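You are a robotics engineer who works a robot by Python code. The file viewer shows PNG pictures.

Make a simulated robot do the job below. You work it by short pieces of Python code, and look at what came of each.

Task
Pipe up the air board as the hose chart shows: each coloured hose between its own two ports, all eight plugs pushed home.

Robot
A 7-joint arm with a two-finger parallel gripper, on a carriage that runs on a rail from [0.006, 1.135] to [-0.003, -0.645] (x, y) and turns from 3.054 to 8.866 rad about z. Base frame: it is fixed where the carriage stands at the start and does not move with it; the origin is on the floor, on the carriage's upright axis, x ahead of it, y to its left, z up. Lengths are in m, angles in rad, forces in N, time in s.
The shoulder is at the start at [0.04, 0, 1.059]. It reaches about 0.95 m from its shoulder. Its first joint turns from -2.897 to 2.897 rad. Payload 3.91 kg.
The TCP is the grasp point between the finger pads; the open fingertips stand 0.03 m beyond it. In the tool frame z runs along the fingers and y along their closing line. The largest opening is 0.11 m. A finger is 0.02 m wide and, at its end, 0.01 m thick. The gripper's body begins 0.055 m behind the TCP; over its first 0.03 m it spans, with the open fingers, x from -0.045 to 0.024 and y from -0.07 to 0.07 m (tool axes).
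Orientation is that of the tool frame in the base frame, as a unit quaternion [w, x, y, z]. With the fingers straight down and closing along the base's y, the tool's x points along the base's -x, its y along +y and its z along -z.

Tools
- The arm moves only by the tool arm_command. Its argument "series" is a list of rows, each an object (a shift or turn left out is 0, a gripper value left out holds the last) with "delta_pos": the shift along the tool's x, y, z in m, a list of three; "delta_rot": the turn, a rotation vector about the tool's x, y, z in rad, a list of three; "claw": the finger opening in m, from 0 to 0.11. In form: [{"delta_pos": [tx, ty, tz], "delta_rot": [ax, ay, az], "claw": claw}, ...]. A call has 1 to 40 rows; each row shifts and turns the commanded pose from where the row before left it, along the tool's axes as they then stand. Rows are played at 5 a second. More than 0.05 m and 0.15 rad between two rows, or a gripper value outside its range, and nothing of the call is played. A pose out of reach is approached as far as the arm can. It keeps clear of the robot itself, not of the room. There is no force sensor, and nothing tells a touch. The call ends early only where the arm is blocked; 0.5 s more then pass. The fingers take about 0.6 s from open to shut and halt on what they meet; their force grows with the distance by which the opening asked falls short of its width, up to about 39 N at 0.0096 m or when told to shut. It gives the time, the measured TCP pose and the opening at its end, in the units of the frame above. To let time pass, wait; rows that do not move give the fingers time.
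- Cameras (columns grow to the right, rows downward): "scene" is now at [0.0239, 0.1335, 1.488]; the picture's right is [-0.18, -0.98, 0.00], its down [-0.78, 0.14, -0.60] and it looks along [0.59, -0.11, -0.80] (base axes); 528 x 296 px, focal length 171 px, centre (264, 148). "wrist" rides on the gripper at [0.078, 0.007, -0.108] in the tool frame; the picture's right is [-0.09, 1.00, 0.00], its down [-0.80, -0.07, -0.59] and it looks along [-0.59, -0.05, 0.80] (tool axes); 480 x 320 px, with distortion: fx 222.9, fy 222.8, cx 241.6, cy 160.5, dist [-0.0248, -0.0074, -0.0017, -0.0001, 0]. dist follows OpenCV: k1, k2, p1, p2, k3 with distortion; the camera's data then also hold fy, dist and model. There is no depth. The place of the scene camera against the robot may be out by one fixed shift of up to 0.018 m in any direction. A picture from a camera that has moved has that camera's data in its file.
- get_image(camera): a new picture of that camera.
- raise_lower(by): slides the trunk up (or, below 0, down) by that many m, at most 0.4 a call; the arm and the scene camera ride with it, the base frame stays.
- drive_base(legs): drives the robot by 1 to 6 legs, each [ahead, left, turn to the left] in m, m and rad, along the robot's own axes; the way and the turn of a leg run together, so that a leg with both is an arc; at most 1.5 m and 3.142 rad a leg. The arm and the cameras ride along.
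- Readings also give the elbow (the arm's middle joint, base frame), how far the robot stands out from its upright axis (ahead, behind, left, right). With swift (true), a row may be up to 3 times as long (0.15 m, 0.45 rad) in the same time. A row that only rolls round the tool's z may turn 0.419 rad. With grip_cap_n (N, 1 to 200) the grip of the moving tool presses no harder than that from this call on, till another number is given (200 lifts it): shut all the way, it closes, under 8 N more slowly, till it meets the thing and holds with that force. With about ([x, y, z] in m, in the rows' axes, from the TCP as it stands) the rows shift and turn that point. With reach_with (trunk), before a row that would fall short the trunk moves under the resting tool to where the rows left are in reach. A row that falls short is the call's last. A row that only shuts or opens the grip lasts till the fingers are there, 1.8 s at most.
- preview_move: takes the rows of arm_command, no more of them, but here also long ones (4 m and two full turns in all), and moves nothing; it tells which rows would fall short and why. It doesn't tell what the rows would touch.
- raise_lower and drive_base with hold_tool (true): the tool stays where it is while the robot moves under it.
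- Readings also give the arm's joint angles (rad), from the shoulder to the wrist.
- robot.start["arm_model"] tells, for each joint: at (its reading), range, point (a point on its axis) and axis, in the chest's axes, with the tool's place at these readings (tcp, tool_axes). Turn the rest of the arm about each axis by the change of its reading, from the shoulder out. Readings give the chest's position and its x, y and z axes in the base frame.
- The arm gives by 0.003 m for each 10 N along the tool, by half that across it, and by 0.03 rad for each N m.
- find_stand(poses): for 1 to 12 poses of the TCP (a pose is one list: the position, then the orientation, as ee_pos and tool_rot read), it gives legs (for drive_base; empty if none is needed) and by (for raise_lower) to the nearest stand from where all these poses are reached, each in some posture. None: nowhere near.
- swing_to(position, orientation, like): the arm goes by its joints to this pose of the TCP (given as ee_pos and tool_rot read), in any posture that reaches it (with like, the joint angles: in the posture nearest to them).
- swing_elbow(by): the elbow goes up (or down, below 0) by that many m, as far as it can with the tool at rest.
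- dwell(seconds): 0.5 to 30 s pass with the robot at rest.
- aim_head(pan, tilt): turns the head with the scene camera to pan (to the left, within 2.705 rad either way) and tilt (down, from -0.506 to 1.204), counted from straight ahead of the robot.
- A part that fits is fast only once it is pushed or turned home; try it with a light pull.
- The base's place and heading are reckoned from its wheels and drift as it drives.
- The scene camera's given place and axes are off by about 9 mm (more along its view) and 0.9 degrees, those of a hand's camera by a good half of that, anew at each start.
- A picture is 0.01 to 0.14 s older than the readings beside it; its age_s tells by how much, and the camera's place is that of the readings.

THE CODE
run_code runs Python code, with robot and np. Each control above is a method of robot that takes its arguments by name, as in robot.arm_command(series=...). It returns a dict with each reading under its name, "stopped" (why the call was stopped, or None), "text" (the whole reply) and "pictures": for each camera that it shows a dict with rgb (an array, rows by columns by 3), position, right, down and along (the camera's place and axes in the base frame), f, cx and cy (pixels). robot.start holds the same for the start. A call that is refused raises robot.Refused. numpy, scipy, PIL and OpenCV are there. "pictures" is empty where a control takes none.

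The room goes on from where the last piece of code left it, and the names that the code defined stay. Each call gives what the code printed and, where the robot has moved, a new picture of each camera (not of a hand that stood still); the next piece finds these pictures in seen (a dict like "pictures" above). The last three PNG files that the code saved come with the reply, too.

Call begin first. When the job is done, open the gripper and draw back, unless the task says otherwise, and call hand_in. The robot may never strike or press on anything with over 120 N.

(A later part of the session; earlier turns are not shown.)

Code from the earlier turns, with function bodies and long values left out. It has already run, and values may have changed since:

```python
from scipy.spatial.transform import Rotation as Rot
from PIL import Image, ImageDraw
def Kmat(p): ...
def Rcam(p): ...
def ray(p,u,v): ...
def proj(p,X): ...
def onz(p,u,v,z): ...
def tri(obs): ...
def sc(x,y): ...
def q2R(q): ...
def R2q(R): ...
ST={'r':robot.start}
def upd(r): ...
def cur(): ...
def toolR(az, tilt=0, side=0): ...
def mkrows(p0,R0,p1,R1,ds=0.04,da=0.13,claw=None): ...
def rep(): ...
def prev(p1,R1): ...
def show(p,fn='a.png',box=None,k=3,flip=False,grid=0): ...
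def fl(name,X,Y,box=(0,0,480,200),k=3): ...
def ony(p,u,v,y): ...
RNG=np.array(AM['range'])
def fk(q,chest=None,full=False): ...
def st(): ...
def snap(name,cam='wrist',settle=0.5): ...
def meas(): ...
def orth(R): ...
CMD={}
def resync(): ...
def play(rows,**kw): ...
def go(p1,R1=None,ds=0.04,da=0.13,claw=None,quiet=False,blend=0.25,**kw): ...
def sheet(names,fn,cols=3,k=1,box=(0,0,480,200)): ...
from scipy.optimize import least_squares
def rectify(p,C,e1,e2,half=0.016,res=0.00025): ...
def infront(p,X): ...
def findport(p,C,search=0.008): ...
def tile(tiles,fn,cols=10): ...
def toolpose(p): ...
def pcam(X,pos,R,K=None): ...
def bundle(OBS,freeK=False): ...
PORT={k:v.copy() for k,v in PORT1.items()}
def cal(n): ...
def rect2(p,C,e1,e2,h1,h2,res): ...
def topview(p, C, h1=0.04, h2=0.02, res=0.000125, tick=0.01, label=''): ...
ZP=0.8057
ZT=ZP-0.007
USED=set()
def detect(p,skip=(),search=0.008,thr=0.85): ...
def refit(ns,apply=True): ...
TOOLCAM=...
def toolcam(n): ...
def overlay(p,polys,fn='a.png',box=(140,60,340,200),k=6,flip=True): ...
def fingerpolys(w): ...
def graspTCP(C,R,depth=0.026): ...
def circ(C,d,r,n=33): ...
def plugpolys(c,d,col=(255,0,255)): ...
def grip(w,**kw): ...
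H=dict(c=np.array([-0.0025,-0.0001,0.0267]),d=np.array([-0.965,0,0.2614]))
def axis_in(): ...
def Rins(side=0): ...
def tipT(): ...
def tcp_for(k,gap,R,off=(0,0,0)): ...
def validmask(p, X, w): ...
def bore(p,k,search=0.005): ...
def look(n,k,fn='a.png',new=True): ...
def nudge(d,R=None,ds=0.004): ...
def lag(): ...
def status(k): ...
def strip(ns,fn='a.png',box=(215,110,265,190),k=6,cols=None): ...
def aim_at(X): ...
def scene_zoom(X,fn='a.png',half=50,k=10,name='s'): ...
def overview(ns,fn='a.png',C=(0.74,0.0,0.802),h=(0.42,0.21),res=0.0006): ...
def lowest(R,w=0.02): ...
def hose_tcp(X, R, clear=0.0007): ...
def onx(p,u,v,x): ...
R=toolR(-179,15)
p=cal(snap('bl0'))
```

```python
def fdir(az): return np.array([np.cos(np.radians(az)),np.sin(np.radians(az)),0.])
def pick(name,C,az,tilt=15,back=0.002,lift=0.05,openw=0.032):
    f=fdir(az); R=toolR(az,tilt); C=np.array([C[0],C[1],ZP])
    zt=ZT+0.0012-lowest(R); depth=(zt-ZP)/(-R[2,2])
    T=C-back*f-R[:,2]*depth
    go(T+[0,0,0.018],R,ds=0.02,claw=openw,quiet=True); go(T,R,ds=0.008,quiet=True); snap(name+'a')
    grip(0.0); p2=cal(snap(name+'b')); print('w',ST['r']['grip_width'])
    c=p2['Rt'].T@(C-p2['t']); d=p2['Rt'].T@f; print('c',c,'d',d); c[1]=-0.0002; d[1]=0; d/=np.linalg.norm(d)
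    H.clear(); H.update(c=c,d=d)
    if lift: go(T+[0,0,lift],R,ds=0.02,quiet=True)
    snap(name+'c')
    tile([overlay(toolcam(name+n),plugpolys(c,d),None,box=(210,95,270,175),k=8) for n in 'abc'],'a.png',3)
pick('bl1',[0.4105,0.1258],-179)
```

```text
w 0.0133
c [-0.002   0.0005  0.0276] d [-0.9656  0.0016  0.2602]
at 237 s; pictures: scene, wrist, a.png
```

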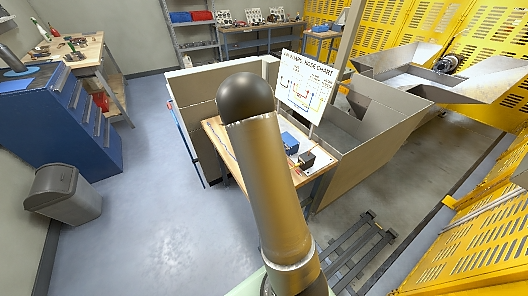

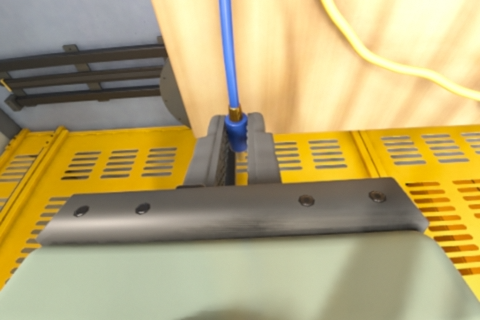

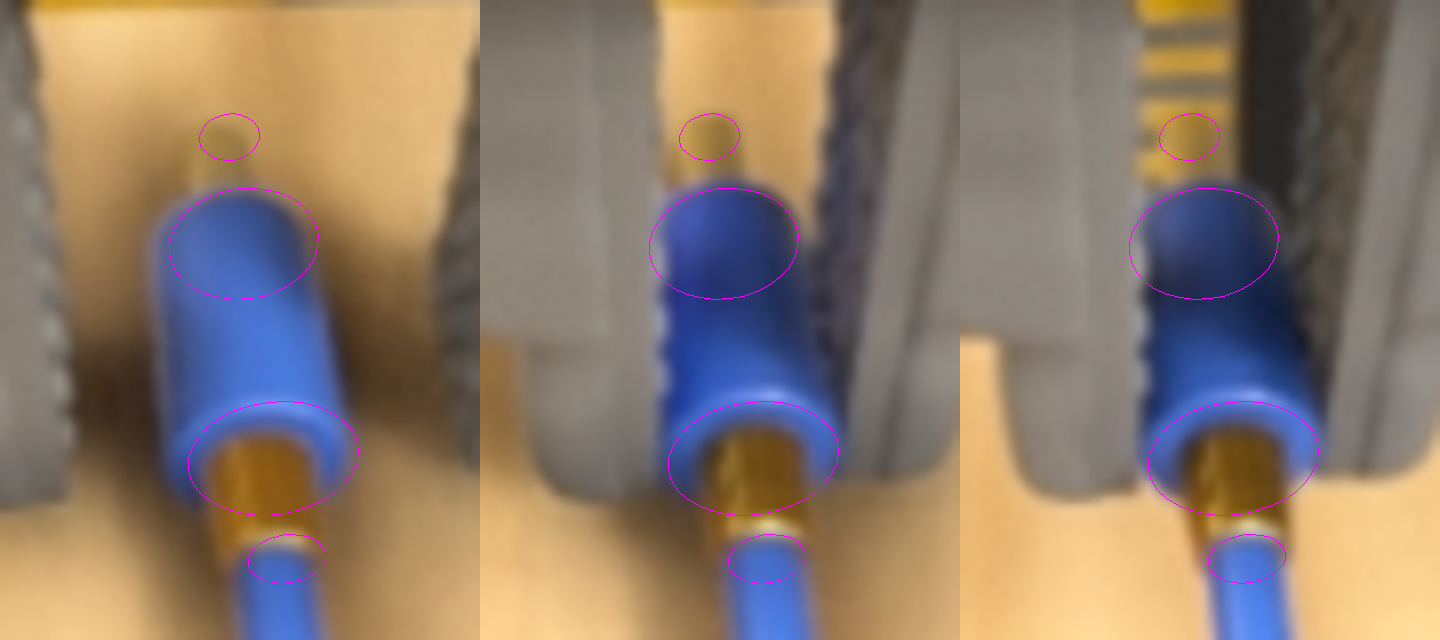

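```python
H['c']=np.array([-0.0025,-0.0004,0.0271]); Ri=Rins()
go([0.44,0.08,0.92],toolR(-150,15),ds=0.02,da=0.1,quiet=True)
go([0.50,0.0,0.91],toolR(-110,15),ds=0.02,da=0.1,quiet=True)
go(tcp_for('REAR',0.04,Ri,(0,0,0.005)),Ri,ds=0.02,da=0.1)
go(tcp_for('REAR',0.010,Ri),Ri,ds=0.015); rep()
e,s_=look('bl2','REAR',fn=None)
if s_>0.8:
    nudge([-e[0],-(e[1]-0.005),-e[2]]); e,s_=look('bl3','REAR')
```

```text
go err mm [ 0.5 -1.2  2.5] deg [ 0.31 -0.13  0.3 ]
go err mm [1.  0.5 1. ] deg [-0.05  0.17  0.22]
t 243.2 pos [0.5351, -0.0708, 0.8747] q [0.092, 0.701, 0.701, -0.094] w 0.0133 j [0.48, 0.756, -0.023, 1.635, -0.361, 0.658, 1.354] elb [0.2983, 0.1148, 1.311] chest [0.0023, 0.2491, 1.0595]
bl2 tip-port (reading) [ 0.2 10.5  0.6] bore seen at [ 0.2  0.  -0.6] score 0.98 => tip-bore [ 0.1 10.5  1.2]
  seen FRONT [ 0.7  0.  -0.2] 0.99
bl3 tip-port (reading) [-0.5  5.1 -0.3] bore seen at [0.3 0.  0.1] score 0.97 => tip-bore [-0.8  5.1 -0.4]
  seen FRONT [0.7 0.  0.5] 0.99
at 245 s; pictures: scene, wrist, a.png
```

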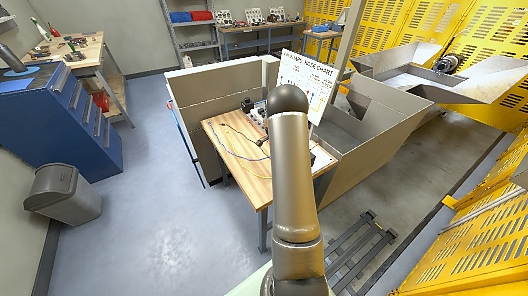

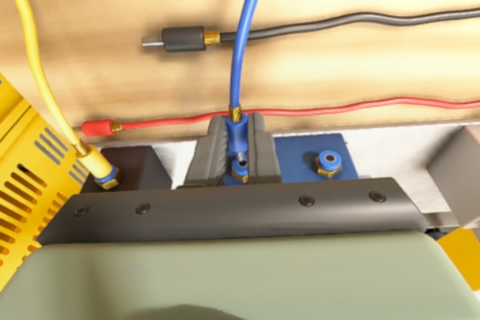

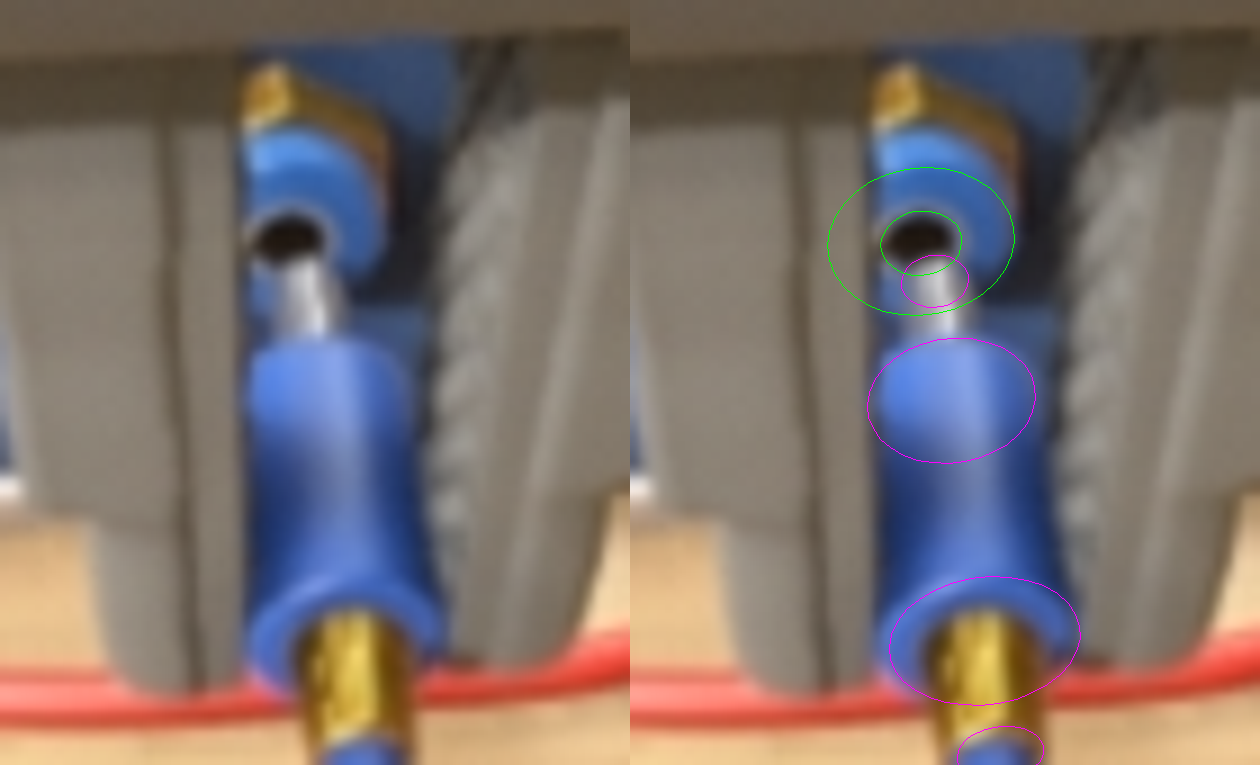

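```python
a=axis_in()
nudge([0.0006,-0.004,0.0002]); status('REAR')
nudge(a*0.004,ds=0.002); snap('bi0'); status('REAR')
play([{'claw':0.0}],grip_cap_n=1); snap('bi1'); status('REAR')
ns=['bi0','bi1']
for i in range(2,6):
    nudge(a*0.002,ds=0.002); snap('bi%d'%i); ns.append('bi%d'%i); status('REAR')
strip(ns,k=8,cols=3)
```

```text
tip meas [ 0.3  2.  -0.3] cmd [ 0.9  0.6 -0.7] lag [-0.6  1.4  0.5] rot [0.01 0.15 0.07] w 0.0133
tip meas [ 0.9 -2.  -0.5] cmd [ 0.8 -3.4 -0.7] lag [0.1 1.3 0.3] rot [0.05 0.26 0.05] w 0.0133
tip meas [ 0.9 -2.7 -0.1] cmd [ 0.8 -3.4 -0.7] lag [0.1 0.7 0.7] rot [-0.01 -0.15 -0.21] w 0.0146
tip meas [ 0.3 -5.5 -1.5] cmd [ 0.8 -5.4 -0.7] lag [-0.5 -0.1 -0.7] rot [ 0.18  0.18 -0.09] w 0.0149
tip meas [-0.3 -6.1 -1.8] cmd [ 0.8 -7.4 -0.7] lag [-1.1  1.3 -1.1] rot [0.28 0.13 0.04] w 0.0148
tip meas [ 0.2 -6.7 -1.1] cmd [ 0.8 -9.4 -0.7] lag [-0.6  2.7 -0.4] rot [0.41 0.11 0.22] w 0.0147
tip meas [ 0.1 -9.8 -0.8] cmd [  0.8 -11.4  -0.7] lag [-0.7  1.6 -0. ] rot [ 0.21 -0.09 -0.04] w 0.0145
at 255 s; pictures: scene, wrist, a.png
```

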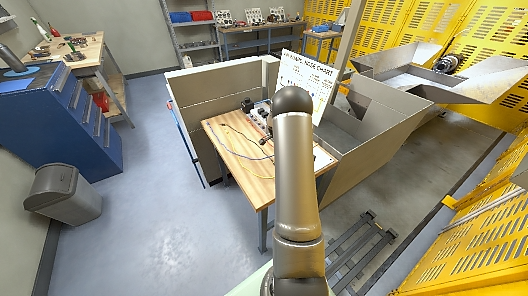

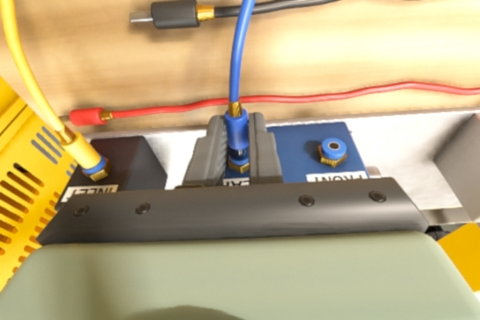

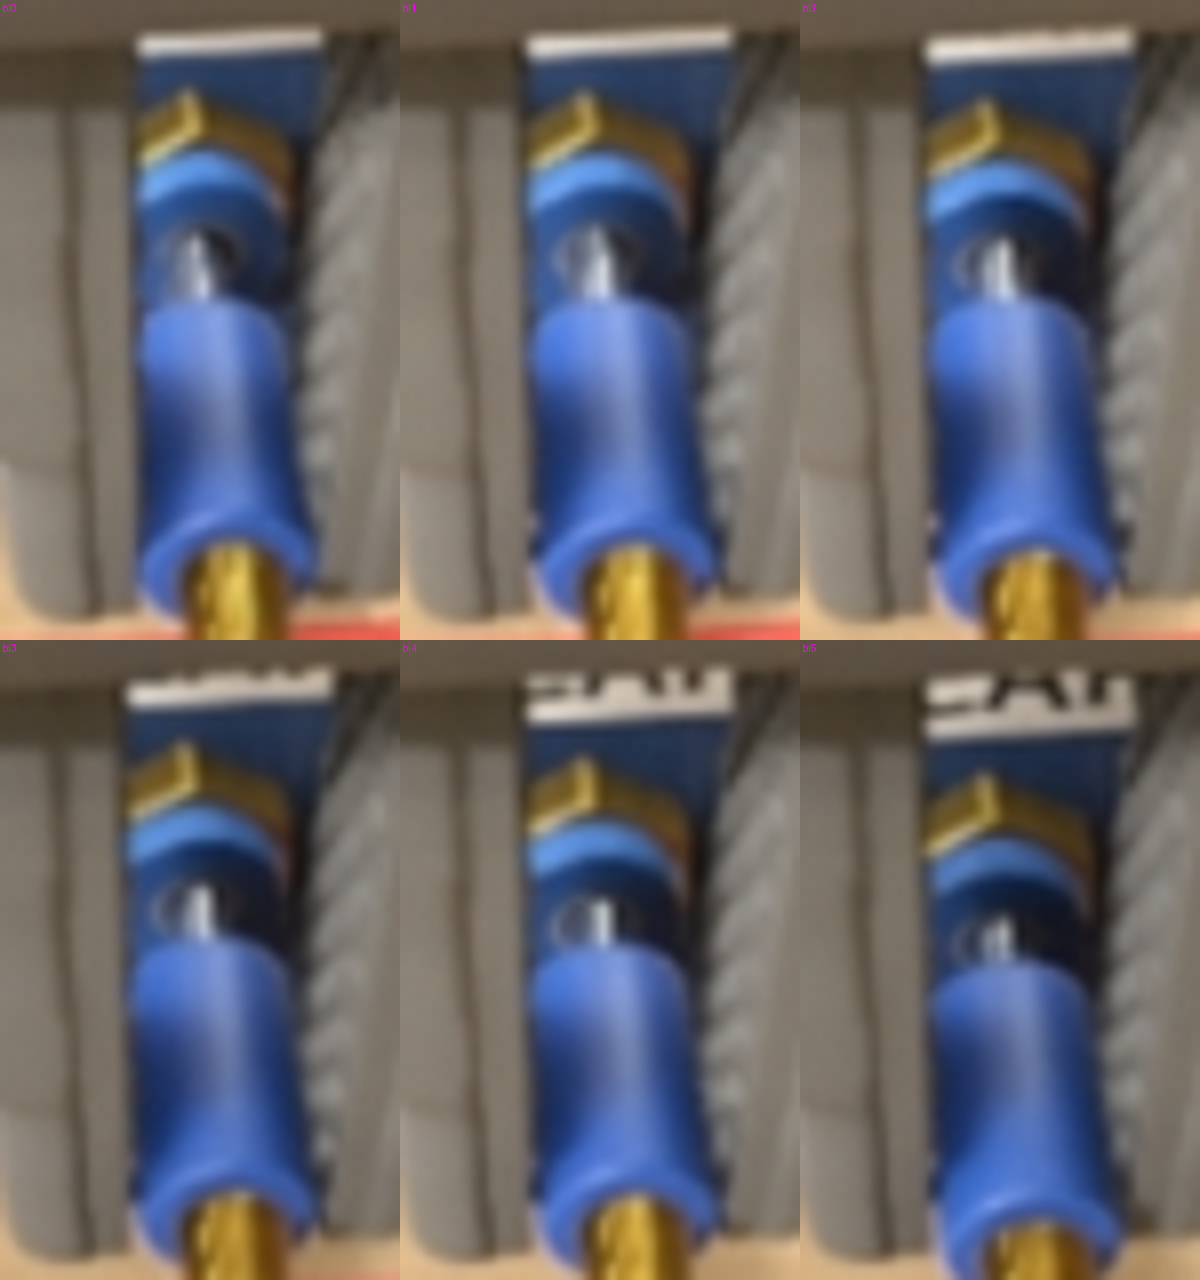

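```python
play([{'claw':0.028}],grip_cap_n=200); snap('bj0',settle=1.5); snap('bj1',settle=3)
PK=CMD['p'].copy()
strip(['bi5','bj0','bj1'],k=8)
def sideview(p,C,h1=0.04,h2=0.02,res=0.000125,tick=0.005,label=''):
    # plane x=const; y to the left, z up
    im=Image.fromarray(rect2(p,C,[0,-1,0],[0,0,-1],h1,h2,res)); d=ImageDraw.Draw(im)
    for y in np.arange(-h1,h1+1e-6,tick):
        u=(h1-y)/res
        if round(y*1000)%10==0: d.text((u-8,0),'%d'%round(y*1000),fill=(255,0,255))
        for z in np.arange(-h2,h2+1e-6,tick):
            v=(h2-z)/res; d.line([(u-2,v),(u+2,v)],fill=(0,200,0)); d.line([(u,v-2),(u,v+2)],fill=(0,200,0))
    d.text((30,14),label,fill=(0,0,255)); return im
```

```text
at 260 s; pictures: scene, wrist, a.png
```

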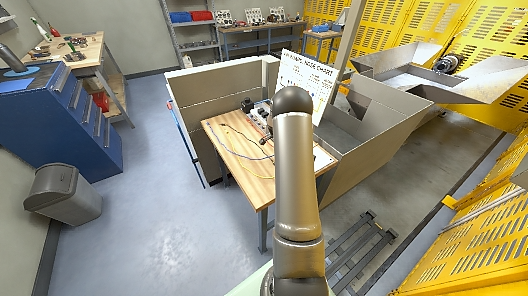

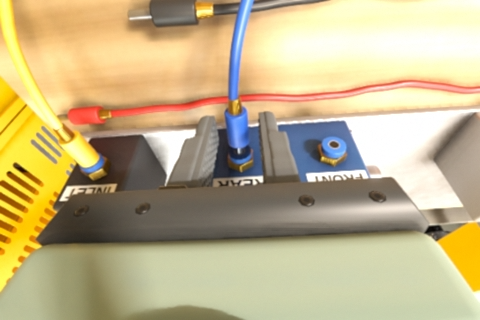

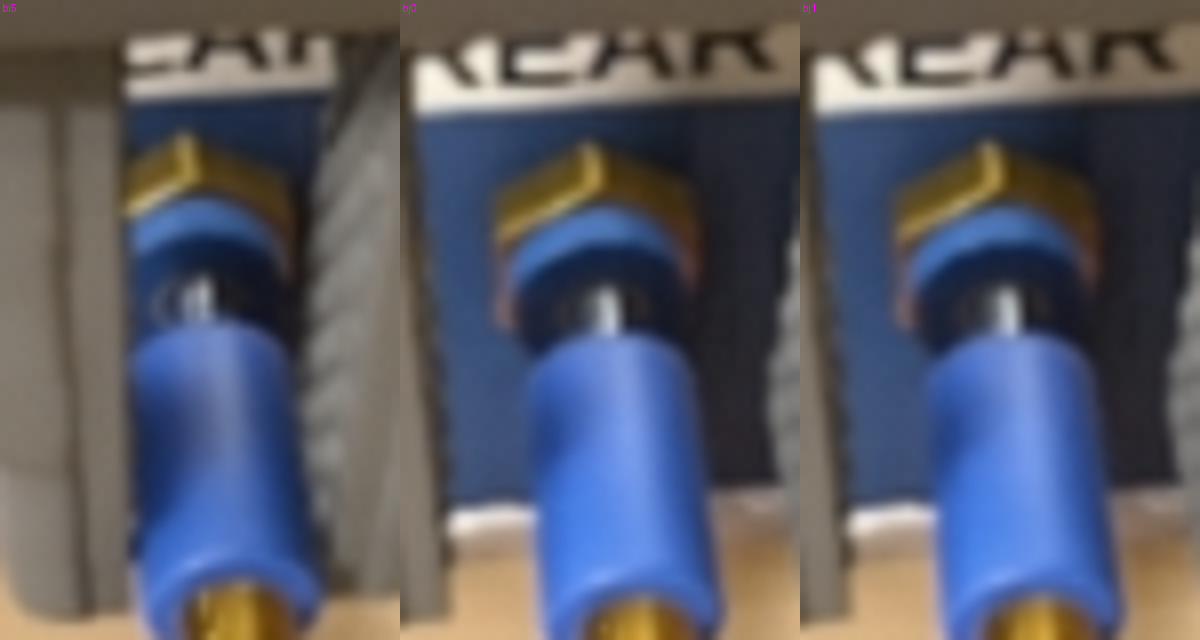

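```python
go(PK+[0,0.005,0.045],ds=0.015,quiet=True)
Ty=tcp_for('INLET',-0.016,Ri)+np.array([0,0.008,0])
go(Ty+[0,0,0.045],Ri,quiet=True); go(Ty,Ri,ds=0.012); snap('f0')
play([{'claw':0.0}],grip_cap_n=5); snap('f1'); status('INLET')
def ymeas(n):
    p=cal(n); return (p['t']+p['Rt']@tipT()-PORT['INLET'])[1]*1000
ns=['f1']
for i in range(7):
    nudge(a*0.0015,ds=0.002); snap('f%d'%(i+2)); ns.append('f%d'%(i+2)); status('INLET')
play([{'claw':0.028}],grip_cap_n=200); snap('f9'); status('INLET'); ns.append('f9')
strip(ns,k=5,cols=5)
```

```text
go err mm [-2.2 -0.1 -3.4] deg [0.16 0.05 0.08]
go err mm [ 0.2  1.  -1.2] deg [0.2  0.1  0.03]
tip meas [-0.2 -6.6 -1.5] cmd [-0.  -7.7 -0.3] lag [-0.2  1.2 -1.1] rot [ 0.2   0.17 -0.07] w 0.0146
tip meas [ 0.5 -6.6 -0.8] cmd [-0.1 -9.2 -0.3] lag [ 0.6  2.6 -0.5] rot [0.37 0.22 0.01] w 0.0146
tip meas [ 0.5 -7.5 -0.3] cmd [ -0.1 -10.7  -0.3] lag [0.5 3.2 0. ] rot [ 0.38  0.17 -0.1 ] w 0.0146
tip meas [  0.8 -10.   -0.2] cmd [ -0.1 -12.2  -0.3] lag [0.9 2.2 0.1] rot [0.43 0.12 0.05] w 0.0144
tip meas [ -0.3 -11.2  -0.1] cmd [ -0.1 -13.7  -0.3] lag [-0.2  2.5  0.2] rot [0.37 0.12 0.1 ] w 0.0145
tip meas [ -0.  -13.6  -0.3] cmd [ -0.1 -15.2  -0.3] lag [0.1 1.6 0. ] rot [0.34 0.07 0.06] w 0.0148
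tip meas [ -0.2 -14.4  -0.9] cmd [ -0.1 -16.7  -0.3] lag [-0.1  2.3 -0.6] rot [0.38 0.08 0.12] w 0.0145
tip meas [  0.2 -16.1  -0.1] cmd [ -0.1 -18.2  -0.3] lag [0.3 2.1 0.2] rot [0.33 0.11 0.06] w 0.0147
tip meas [  0.1 -17.7   1.3] cmd [ -0.1 -18.2  -0.3] lag [0.2 0.5 1.6] rot [-0.32 -0.01  0.02] w 0.0286
at 274 s; pictures: scene, wrist, a.png
```

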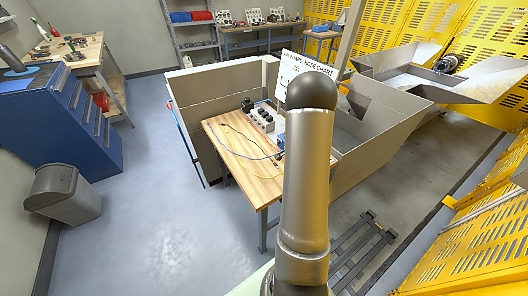

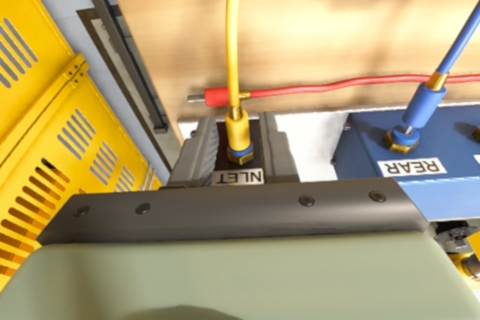

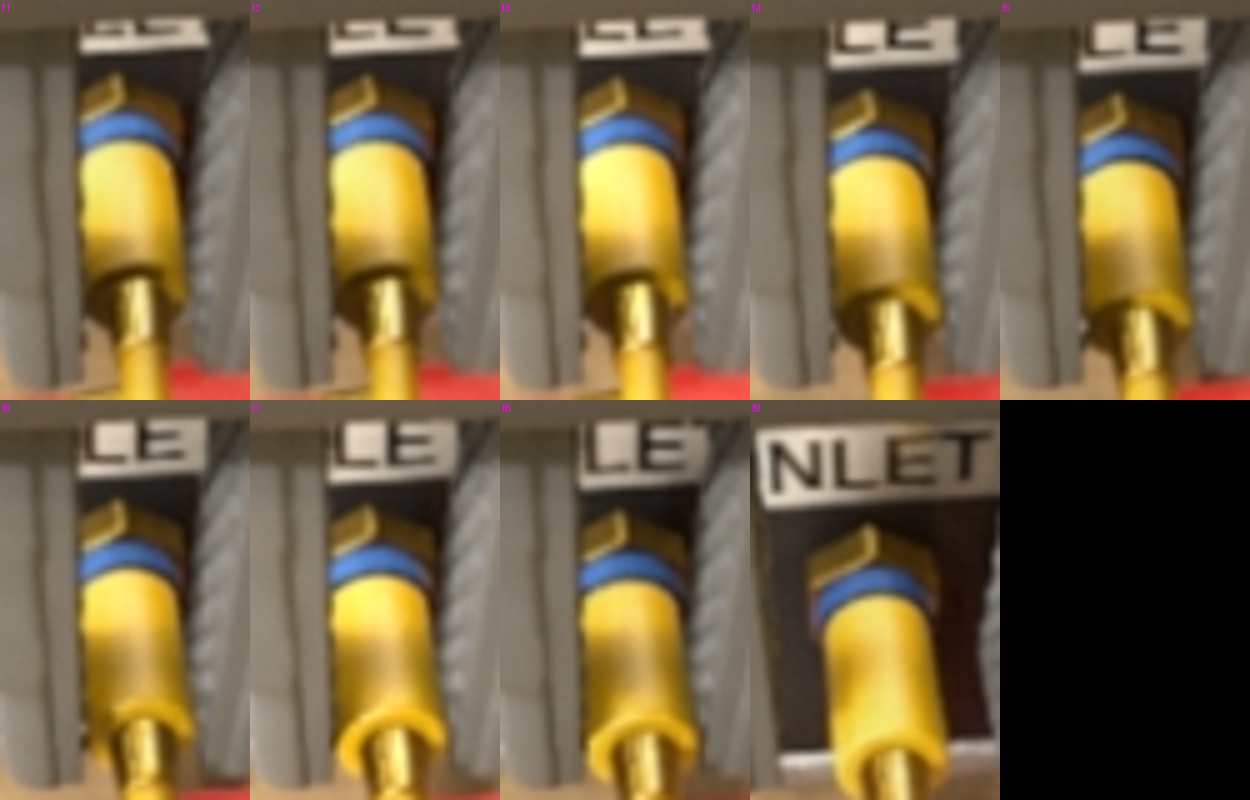

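```python
go(CMD['p']+[0,0.005,0.06],ds=0.02,quiet=True)
def survey(fn='a.png'):
    go([0.50,0.02,1.08],toolR(-90,-5),claw=0.11,quiet=True); snap('o1')
    go([0.62,0.02,1.08],toolR(-90,-5,10),quiet=True); snap('o2')
    go([0.76,0.02,1.06],toolR(-90,-5,25),quiet=True); snap('o3')
    go([0.85,0.04,1.06],toolR(-90,-5,50),quiet=True); snap('o4')
    overview(['o1','o2','o3','o4'],fn)
survey()
```

```text
at 283 s; pictures: scene, wrist, a.png
```

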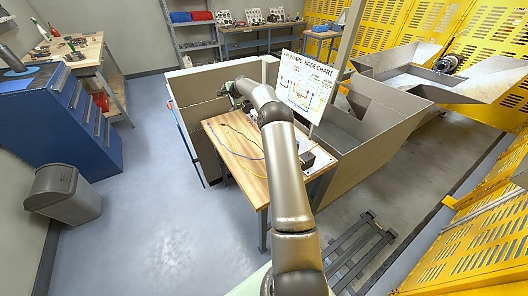

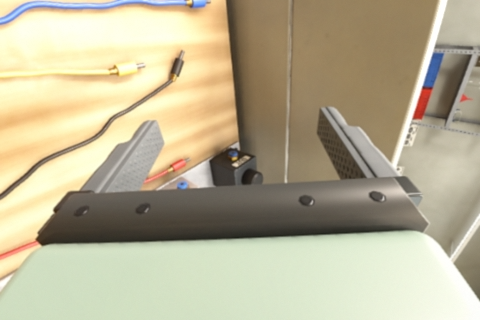

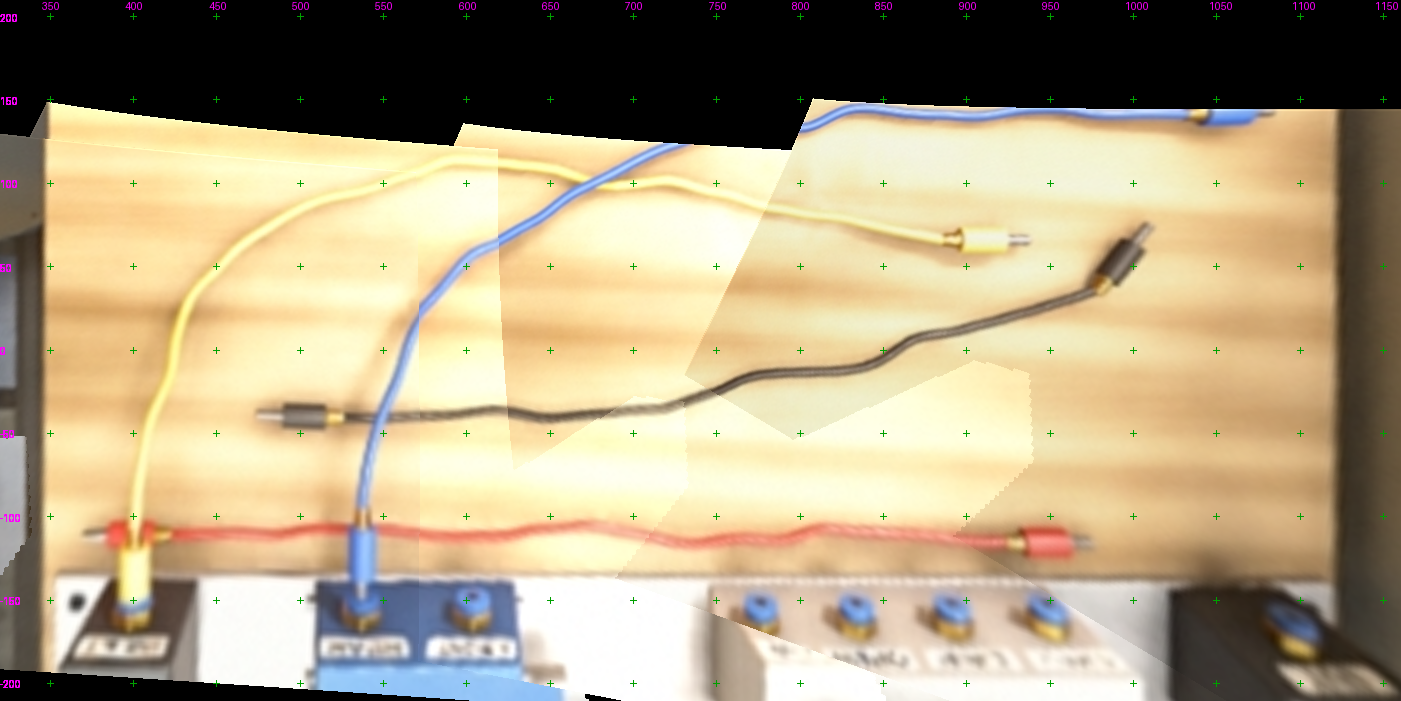

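```python
go([0.62,0.02,1.0],toolR(-90,25,10),quiet=True)
r=upd(robot.drive_base(legs=[[0,-0.27,0]],hold_tool=True)); resync()
r=upd(robot.raise_lower(by=-0.09,hold_tool=True)); resync(); print(r['text'])
USED.add('REAR')
go([0.68,0.0,0.94],toolR(-90,35,10),quiet=True); snap('l1')
go([0.80,-0.02,0.92],toolR(-90,30,30),quiet=True); snap('l2')
go([0.86,-0.03,0.92],toolR(-90,25,48),quiet=True); snap('l3')
refit(['l1','l2','l3']); print(PORT)
for x in (0.97,0.98,0.985,0.99): print(x,prev([x,-0.02,0.97],toolR(-90,0,90)))
```

```text
time_s: 293.0
ee_pos: [0.6191, 0.0259, 0.998]
tool_rot: [0.213, 0.701, 0.675, -0.09]
grip_width: 0.1102
joint angles: [-0.391, 0.508, -0.227, 1.468, -0.389, 1.126, 1.965]
elbow: [0.2411, 0.0547, 1.2885]
trunk travel left (down, up): [-0.414, 0.176]
robot x, y, heading: [-0.0008, -0.023, 0.004]
stands out: [0.689, 0.209, 1.365, 0.837]
chest position: [-0.0003, -0.0191, 0.9709]
chest axes: [[1.0, 0.0023, 0.0001], [-0.0023, 1.0, 0.0], [-0.0001, 0.0, 1.0]]
head pan, tilt: [-0.586, 0.78]
refit [('l1', 'FRONT'), ('l1', 'BLOW'), ('l1', 'OPEN'), ('l1', 'GRIP'), ('l1', 'SUPPLY'), ('l2', 'BLOW'), ('l2', 'OPEN'), ('l2', 'GRIP'), ('l2', 'SUPPLY'), ('l2', 'OUT'), ('l3', 'GRIP'), ('l3', 'SUPPLY'), ('l3', 'OUT')] shift mm [ 1.2 -1.1  0.6] yaw deg 0.2 cost 6.0
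{'INLET': array([ 0.4143, -0.1217,  0.8488]), 'REAR': array([ 0.5347, -0.1221,  0.8489]), 'FRONT': array([ 0.6046, -0.1218,  0.849 ]), 'BLOW': array([ 0.7699, -0.1228,  0.8487]), 'OPEN': array([ 0.8199, -0.1227,  0.8488]), 'GRIP': array([ 0.8698, -0.1228,  0.8488]), 'SUPPLY': array([ 0.9198, -0.1229,  0.8487]), 'OUT': array([ 1.0498, -0.1233,  0.8487])}
0.97 every row is in reach
0.98 every row is in reach
0.985 every row is in reach
0.99 would fall short: row 3 (row 3: the arm is stretched; short by 0.006 m and 0.035 rad; no clear posture reaches the last pose from here; with reach_with the robot looks for a place from which the rows are in reach)
at 298 s; pictures: scene, wrist
```

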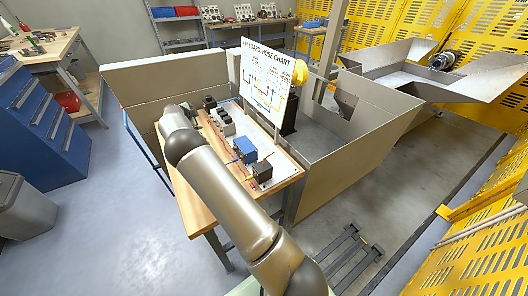

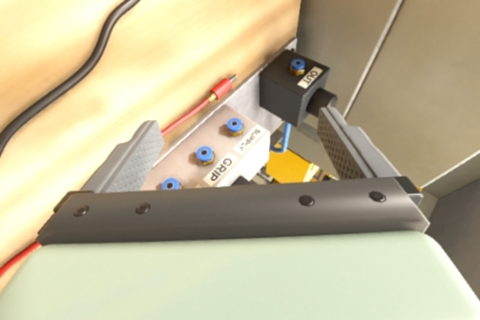

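```python
Rh=toolR(-90,0,90)
go([0.90,-0.02,0.97],Rh,claw=0.01); rep()
for x in (0.96,0.975,0.98,0.983,0.986):
    ok=go([x,-0.02,0.97],Rh,ds=0.01,blend=0); upd(robot.dwell(seconds=0.5)); print(x,meas()[0],ST['r']['joint angles'],ST['r']['chest position'])
    if not ok: break
print(ST['r']['text'])
p=cal(snap('reach')); print({k:((d['X']-PORT[k])*1000).round(1) for k,d in detect(p,thr=0.7).items()})
```

```text
go err mm [-0.5  0.1  0.7] deg [ 0.1  -0.31 -0.23]
t 299.5 pos [0.899, -0.0194, 0.97] q [0.501, 0.5, 0.497, 0.501] w 0.0101 j [-0.48, 1.23, -1.004, 1.194, 0.009, -0.613, 2.484] elb [0.3772, 0.1239, 1.0772] chest [0.0002, -0.0189, 0.9684]
go err mm [-0.8 -0.6 -0.7] deg [-0.03 -0.12  0.04]
0.96 [ 0.9591 -0.0197  0.969 ] [-0.304, 1.36, -0.977, 0.764, 0.005, -0.398, 2.512] [-0.0008, -0.0193, 0.9713]
go err mm [-0.8 -1.1 -1.9] deg [ 0.06 -0.05 -0.  ]
0.975 [ 0.9743 -0.0209  0.9689] [-0.232, 1.407, -0.963, 0.592, 0.007, -0.311, 2.508] [-0.0008, -0.0193, 0.9713]
go err mm [-0.3 -0.6 -0.4] deg [ 0.   -0.1   0.01]
0.98 [ 0.9796 -0.0212  0.9691] [-0.197, 1.431, -0.958, 0.506, 0.01, -0.265, 2.506] [-0.0008, -0.0193, 0.9713]
go err mm [-0.5 -0.  -1.6] deg [ 0.06 -0.08  0.  ]
0.983 [ 0.9825 -0.0201  0.9684] [-0.176, 1.447, -0.956, 0.45, 0.012, -0.236, 2.505] [-0.0008, -0.0193, 0.9713]
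go err mm [ 0.3  0.3 -0.3] deg [ 0.05 -0.1   0.04]
0.986 [ 0.9863 -0.0195  0.9696] [-0.136, 1.475, -0.953, 0.347, 0.012, -0.183, 2.505] [-0.0008, -0.0193, 0.9713]
time_s: 306.5
ee_pos: [0.9864, -0.0182, 0.9695]
tool_rot: [0.499, 0.498, 0.501, 0.503]
grip_width: 0.0101
joint angles: [-0.136, 1.475, -0.953, 0.347, 0.012, -0.183, 2.505]
elbow: [0.4189, 0.0011, 0.9861]
trunk travel left (down, up): [-0.414, 0.176]
robot x, y, heading: [-0.0008, -0.023, 0.004]
stands out: [1.017, 0.209, 1.365, 0.837]
chest position: [-0.0008, -0.0193, 0.9713]
chest axes: [[1.0, 0.0024, 0.0], [-0.0024, 1.0, 0.0], [0.0, 0.0, 1.0]]
head pan, tilt: [-0.586, 0.78]
{}
at 307 s; pictures: scene, wrist
```

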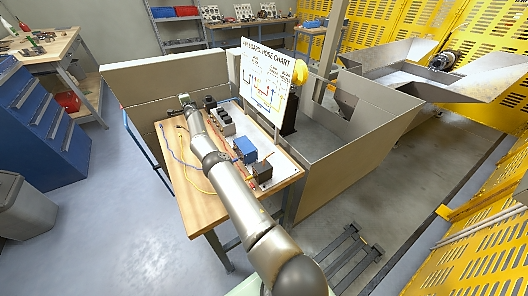

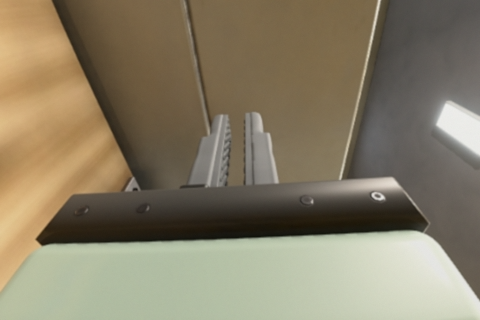

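```python
def ik(P,R,q0,chest=None,w=0.02,pref=None):
    P=np.array(P,float); q0=np.clip(np.array(q0,float),RNG[:,0]+0.03,RNG[:,1]-0.03)
    def res(q):
        p,Rt=fk(q,chest); o=np.r_[(p-P)*1000,Rot.from_matrix(Rt@R.T).as_rotvec()*300,w*10*(q-q0)]
        if pref is not None: o=np.r_[o,(q[2]-pref)*3]
        return o
    lo=RNG[:,0]+0.02; lo[3]=0.26
    r=least_squares(res,np.clip(q0,lo+1e-3,RNG[:,1]-0.021),bounds=(lo,RNG[:,1]-0.02)); p,Rt=fk(r.x,chest)
    return r.x,np.linalg.norm(p-P)
def iks(P,R,pref=0.0,chest=None):
    out=[]
    for j5,j6 in((0,0.5),(1.5,-0.5),(-1.5,0.5),(1.5,0.5),(-1.5,-0.5),(0,-0.5)):
        for j7 in(-2,0,2):
            q,e=ik(P,R,[0,1.0,pref,1.0,j5,j6,j7],chest,w=0.002,pref=pref)
            if e<0.001 and not any(np.abs(q-o).max()<0.2 for o in out): out.append(q)
    return out
go([0.85,0.0,0.98],Rh,quiet=True)
R=toolR(180,-50); T=hose_tcp([0.93,0.141],R)
for pref in(-0.6,0,0.6):
    for q in iks(T,R,pref): print(pref,q.round(2))
print(prev(T+[-0.05,0,0.1],R))
```

```text
go err mm [-0.6 -1.9 -3.5] deg [ 0.05 -0.12  0.17]
-0.6 [-0.36  1.37 -0.58  0.52  0.46  0.47 -2.98]
-0.6 [-0.36  1.37 -0.6   0.52 -2.65 -0.47  0.15]
-0.6 [-0.23  1.33 -0.06  0.52  2.84 -0.45  0.46]
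0 [-0.22  1.33 -0.    0.52 -0.39  0.46 -2.65]
0 [-0.22  1.33  0.    0.52  2.76 -0.46  0.49]
0 [-0.33  1.36 -0.47  0.52 -2.84 -0.45  0.22]
0.6 [-0.08  1.37  0.6   0.52 -1.15  0.57 -2.43]
0.6 [-0.08  1.37  0.6   0.52  1.99 -0.57  0.72]
0.6 [-0.33  1.36 -0.47  0.52 -2.84 -0.45  0.22]
every row is in reach
at 308 s; pictures: scene, wrist
```

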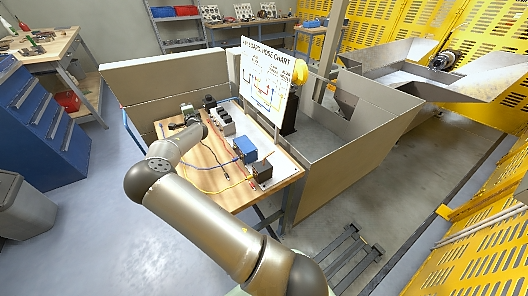

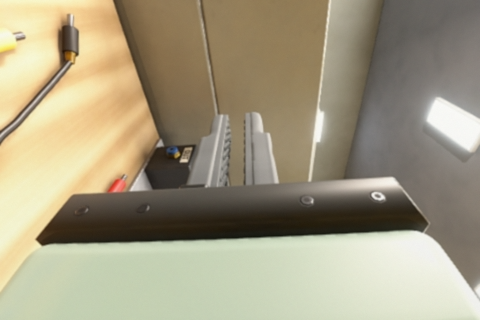

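```python
go(T+[-0.05,0,0.1],R); rep()
go(T+[0,0,0.035],R,claw=0.025); rep()
p=cal(snap('t1')); topview(p,[0.97,0.14,0.803],0.1,0.04,res=0.0002,tick=0.01).save('a.png')
```

```text
go err mm [ 0.9  1.6 -0.9] deg [-0.4  -0.   -0.02]
t 311.6 pos [0.8637, 0.1452, 0.9256] q [0.003, 0.906, 0.002, 0.423] w 0.0101 j [-0.572, 1.11, -0.824, 0.946, 0.878, 0.468, 2.96] elb [0.3516, 0.15, 1.1121] chest [-0.0006, -0.0192, 0.9683]
go err mm [-6.3  1.4  6.6] deg [ 0.13 -0.07  0.07]
t 312.9 pos [0.9067, 0.1437, 0.8677] q [-0.002, 0.906, 0.001, 0.423] w 0.0255 j [-0.513, 1.522, -1.515, 0.597, 1.597, 0.71, 3.014] elb [0.3892, 0.1367, 0.9953] chest [-0.0011, -0.0197, 0.9773]
at 313 s; pictures: scene, wrist, a.png
```

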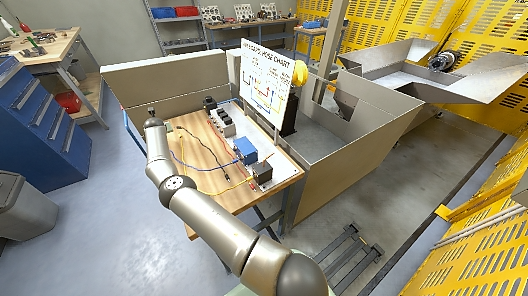

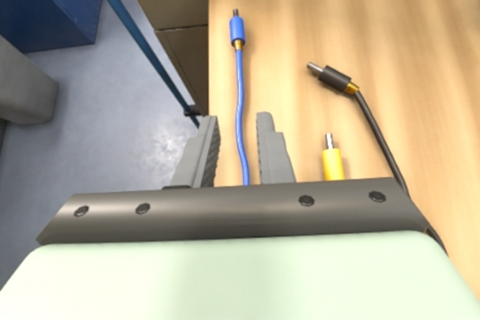

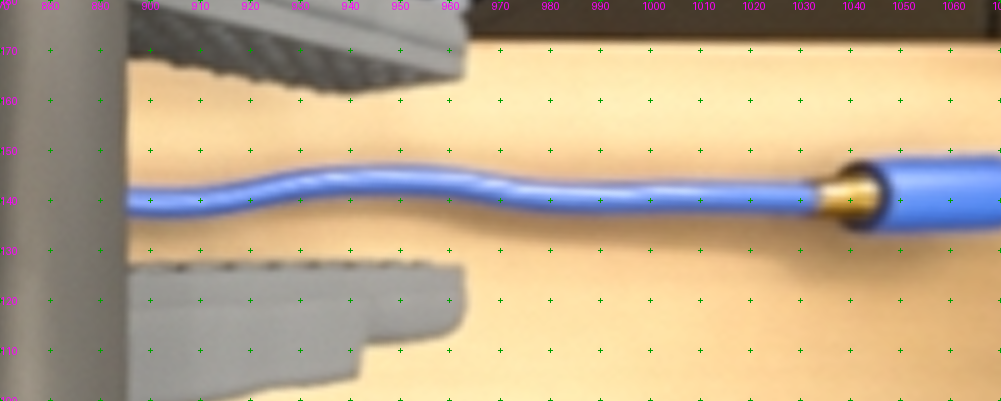

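```python
resync()
R=toolR(-166,-50); T=hose_tcp([0.922,0.141],R)
go(T+[0,0,0.03],R,ds=0.01); go(T+[0,0,0.015],R,ds=0.008); rep()
go(T+[0,0,0.005],R,ds=0.005); print(meas()[0]-T)
go(T,R,ds=0.004); print(meas()[0]-T); grip(0); snap('t2'); rep()
go(T+[-0.03,0,0.09],R,ds=0.012); snap('t3'); rep()
```

```text
go err mm [-0.3  1.   0.2] deg [-0.   -0.22  0.12]
go err mm [ 0.  -0.6  0.2] deg [ 0.03 -0.15  0.06]
t 315.0 pos [0.9058, 0.1378, 0.8412] q [-0.052, 0.899, 0.112, 0.42] w 0.0255 j [-0.48, 1.478, -1.307, 0.679, 1.805, 0.712, 2.473] elb [0.39, 0.1247, 0.9963] chest [-0.0003, -0.0186, 0.9705]
go err mm [ 0.4  0.1 -0.3] deg [-0.   -0.24  0.09]
[0.0004 0.0001 0.0047]
go err mm [-0.6  0.6  0.2] deg [ 0.05 -0.27  0.05]
[-0.0006  0.0006  0.0002]
t 317.8 pos [0.9047, 0.1387, 0.8264] q [-0.053, 0.899, 0.113, 0.419] w 0.0042 j [-0.476, 1.492, -1.29, 0.674, 1.806, 0.695, 2.463] elb [0.3928, 0.1245, 0.9894] chest [-0.0006, -0.0187, 0.9705]
go err mm [ 1.7 -1.7 -0.2] deg [-0.01  0.23  0.08]
t 320.5 pos [0.8775, 0.1376, 0.9158] q [-0.051, 0.9, 0.112, 0.418] w 0.0042 j [-0.59, 1.339, -1.34, 0.887, 1.784, 0.819, 2.409] elb [0.3684, 0.1579, 1.0452] chest [-0.0007, -0.0202, 0.9677]
at 320 s; pictures: scene, wrist
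```

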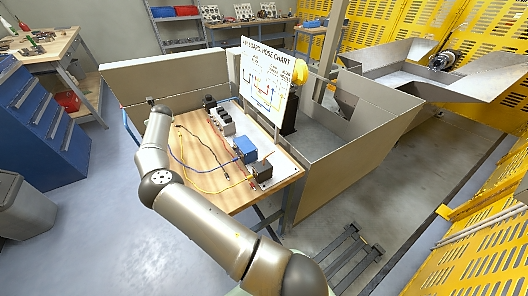

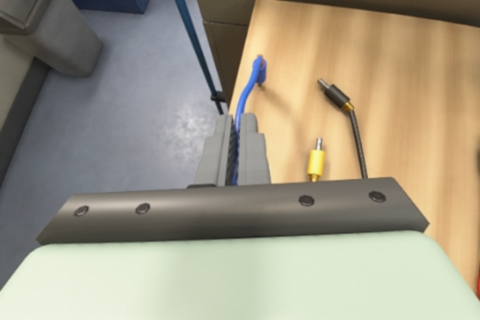

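```python
R=toolR(-175,-45)
go([0.80,0.145,0.90],R,ds=0.012); snap('t4'); rep()
go([0.76,0.145,0.87],R,ds=0.01); snap('t5')
T=hose_tcp([0.745,0.145],R,0.003); go(T,R,ds=0.008); snap('t6'); rep()
grip(0.025); go(T+[0,0,0.07],R,ds=0.015); snap('t7')
p=scene_zoom([0.7,0.05,0.82],'a.png',half=55,k=9)
```

```text
go err mm [-0.  -1.4 -0.6] deg [-0.12  0.07  0.2 ]
t 322.8 pos [0.7986, 0.145, 0.8985] q [-0.017, 0.923, 0.043, 0.381] w 0.0042 j [-0.855, 1.311, -1.403, 1.283, 1.735, 0.822, 2.456] elb [0.3075, 0.2327, 1.0618] chest [0.0007, -0.0195, 0.971]
go err mm [ 0.1  0.3 -1.9] deg [-0.15  0.08  0.24]
go err mm [-0.7  0.4 -0.9] deg [-0.14  0.15  0.2 ]
t 327.9 pos [0.7293, 0.1447, 0.8299] q [-0.017, 0.923, 0.043, 0.381] w 0.0042 j [-1.019, 1.328, -1.33, 1.611, 1.97, 0.754, 2.173] elb [0.2637, 0.2782, 1.0522] chest [-0.0005, -0.0188, 0.9705]
go err mm [ 1.8  0.9 -0.5] deg [-0.1   0.14  0.25]
at 331 s; pictures: scene, wrist, a.png
```

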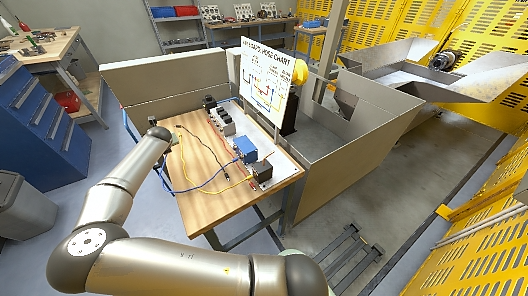

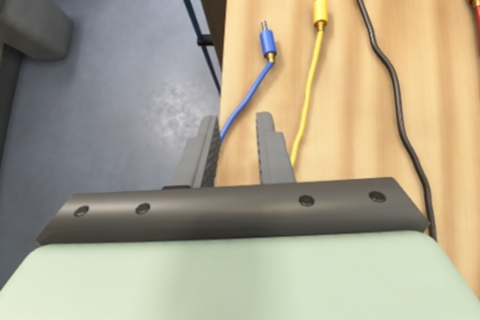

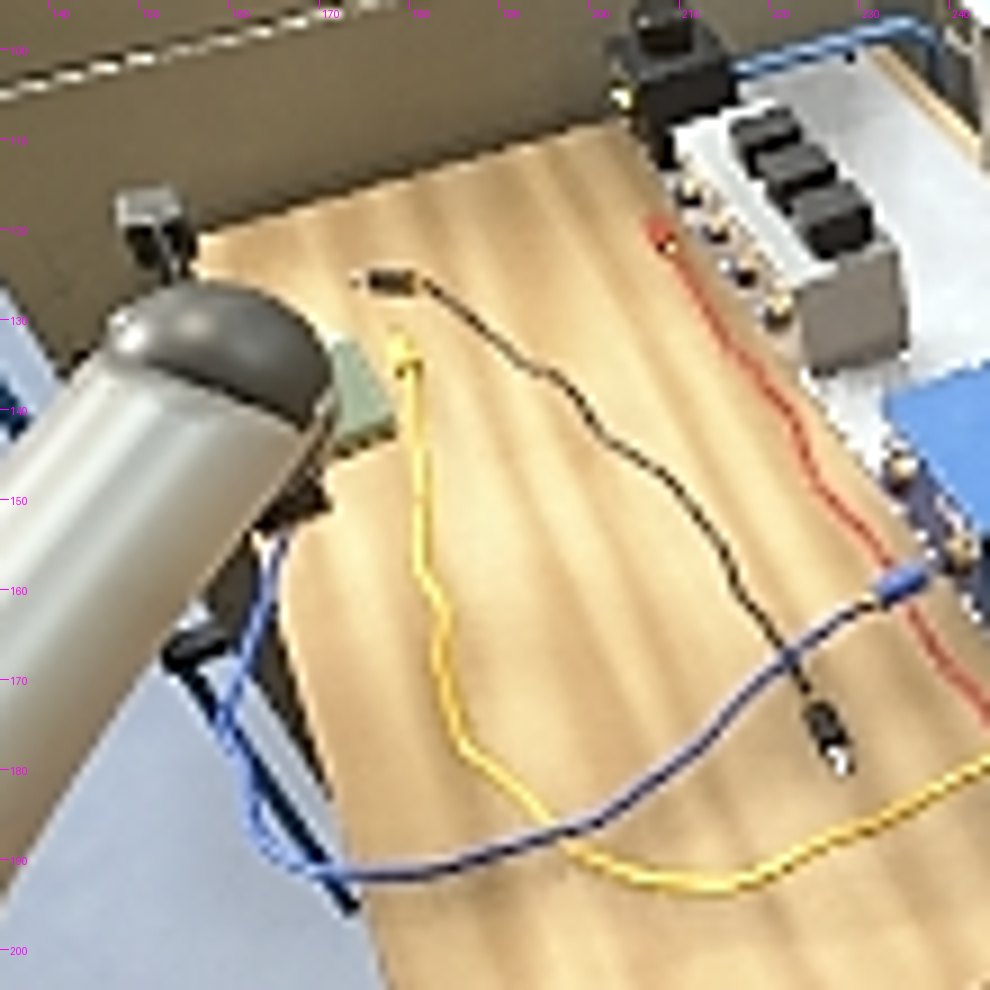

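```python
def swing(P,R,like):
    r=upd(robot.swing_to(position=[float(v) for v in P],orientation=R2q(R),like=[float(v) for v in like])); resync(); rep()
go([0.68,0.12,1.02],toolR(-150,-30),quiet=True); rep()
R=toolR(5,28)
qs=iks([0.70,0.10,1.0],R,0.0); print([q.round(2) for q in qs])
q=min(qs,key=lambda q:abs(q[4])+abs(q[6]))
swing([0.70,0.10,1.0],R,q)
go([0.83,0.12,0.88],R,claw=0.04); rep()
p=cal(snap('B0')); topview(p,[0.86,0.125,ZP],0.06,0.035).save('a.png')
```

```text
t 333.0 pos [0.6797, 0.1211, 1.0193] q [-0.065, 0.933, 0.249, 0.252] w 0.0256 j [-0.934, 0.997, -1.506, 1.457, 1.454, 1.314, 2.053] elb [0.2604, 0.2159, 1.1726] chest [-0.0008, -0.0187, 0.968]
[array([-0.19,  0.53, -0.  ,  1.4 , -0.08,  0.72,  0.15]), array([-0.01,  0.55,  0.27,  1.41,  2.84, -0.74, -2.84]), array([-0.55,  0.59, -0.55,  1.41, -2.75, -0.75,  2.98])]
t 336.0 pos [0.7006, 0.1015, 0.9991] q [0.241, -0.044, 0.969, 0.009] w 0.0256 j [-0.206, 0.538, -0.021, 1.405, -0.061, 0.714, 0.138] elb [0.263, 0.0263, 1.2742] chest [-0.0009, -0.0187, 0.9689]
go err mm [-3.1 -2.5  2.6] deg [ 0.32  0.16 -0.35]
t 337.5 pos [0.8271, 0.1188, 0.8827] q [0.24, -0.039, 0.97, 0.013] w 0.0401 j [-0.185, 1.045, -0.01, 0.806, -0.047, 0.806, 0.127] elb [0.3828, 0.0448, 1.1256] chest [-0.0012, -0.0187, 0.969]
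at 338 s; pictures: scene, wrist, a.png
```

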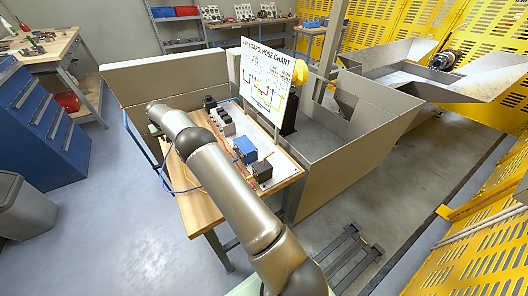

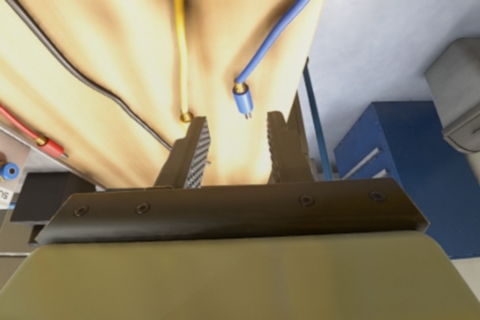

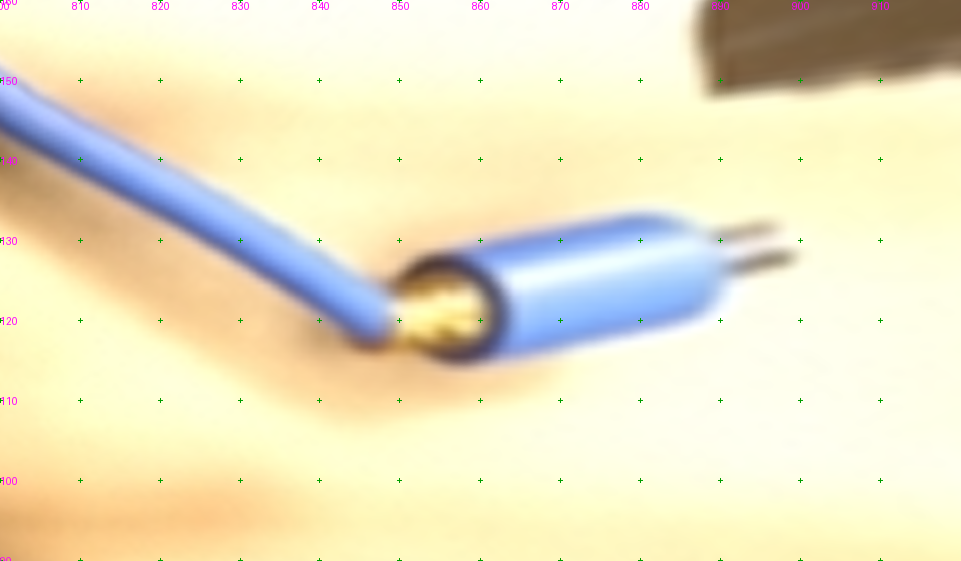

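```python
def pick_rod(name,C,az,tilt,sE,clear=0.0007,lift=0.06,openw=0.03):
    # sE: place along the plug (from the body's centre) where its axis leaves the fingertip's edge
    f=fdir(az); R=toolR(az,tilt); C=np.array([C[0],C[1],ZP])
    sc_=sE-(0.007-clear)/np.tan(np.radians(tilt))
    corner=C+sc_*f; corner[2]=ZT+clear
    T=corner-R@np.array([0.01,0,0.03])
    go(T+[0,0,0.018],R,ds=0.02,claw=openw,quiet=True); go(T+[0,0,0.004],R,ds=0.008,quiet=True)
    p=cal(snap(name+'0')); 
    go(T,R,ds=0.004); snap(name+'a')
    grip(0.0); p2=cal(snap(name+'b')); print('w',ST['r']['grip_width'])
    c=p2['Rt'].T@(C-p2['t']); d=p2['Rt'].T@f; print('c',c,'d',d); c[1]=-0.0003; d[1]=0; d/=np.linalg.norm(d)
    H.clear(); H.update(c=c,d=d)
    if lift: go(T+[0,0,lift],R,ds=0.015,quiet=True)
    snap(name+'c')
    tile([overlay(toolcam(name+n),plugpolys(c,d),None,box=(210,95,270,175),k=8) for n in 'abc'],'a.png',3)
pick_rod('B1',[0.869,0.124],12,43,-0.008); rep()
```

```text
go err mm [ 0.6  0.6 -0.2] deg [ 0.07 -0.14 -0.2 ]
w 0.0134
c [-0.004   0.0002  0.0347] d [-0.7284 -0.0039  0.6851]
t 344.7 pos [0.8437, 0.1181, 0.8874] q [0.366, -0.1, 0.924, 0.04] w 0.0133 j [-0.113, 0.965, 0.089, 1.047, -0.056, 0.379, -0.033] elb [0.3696, 0.0216, 1.156] chest [-0.0009, -0.0187, 0.9689]
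at 345 s; pictures: scene, wrist, a.png
```

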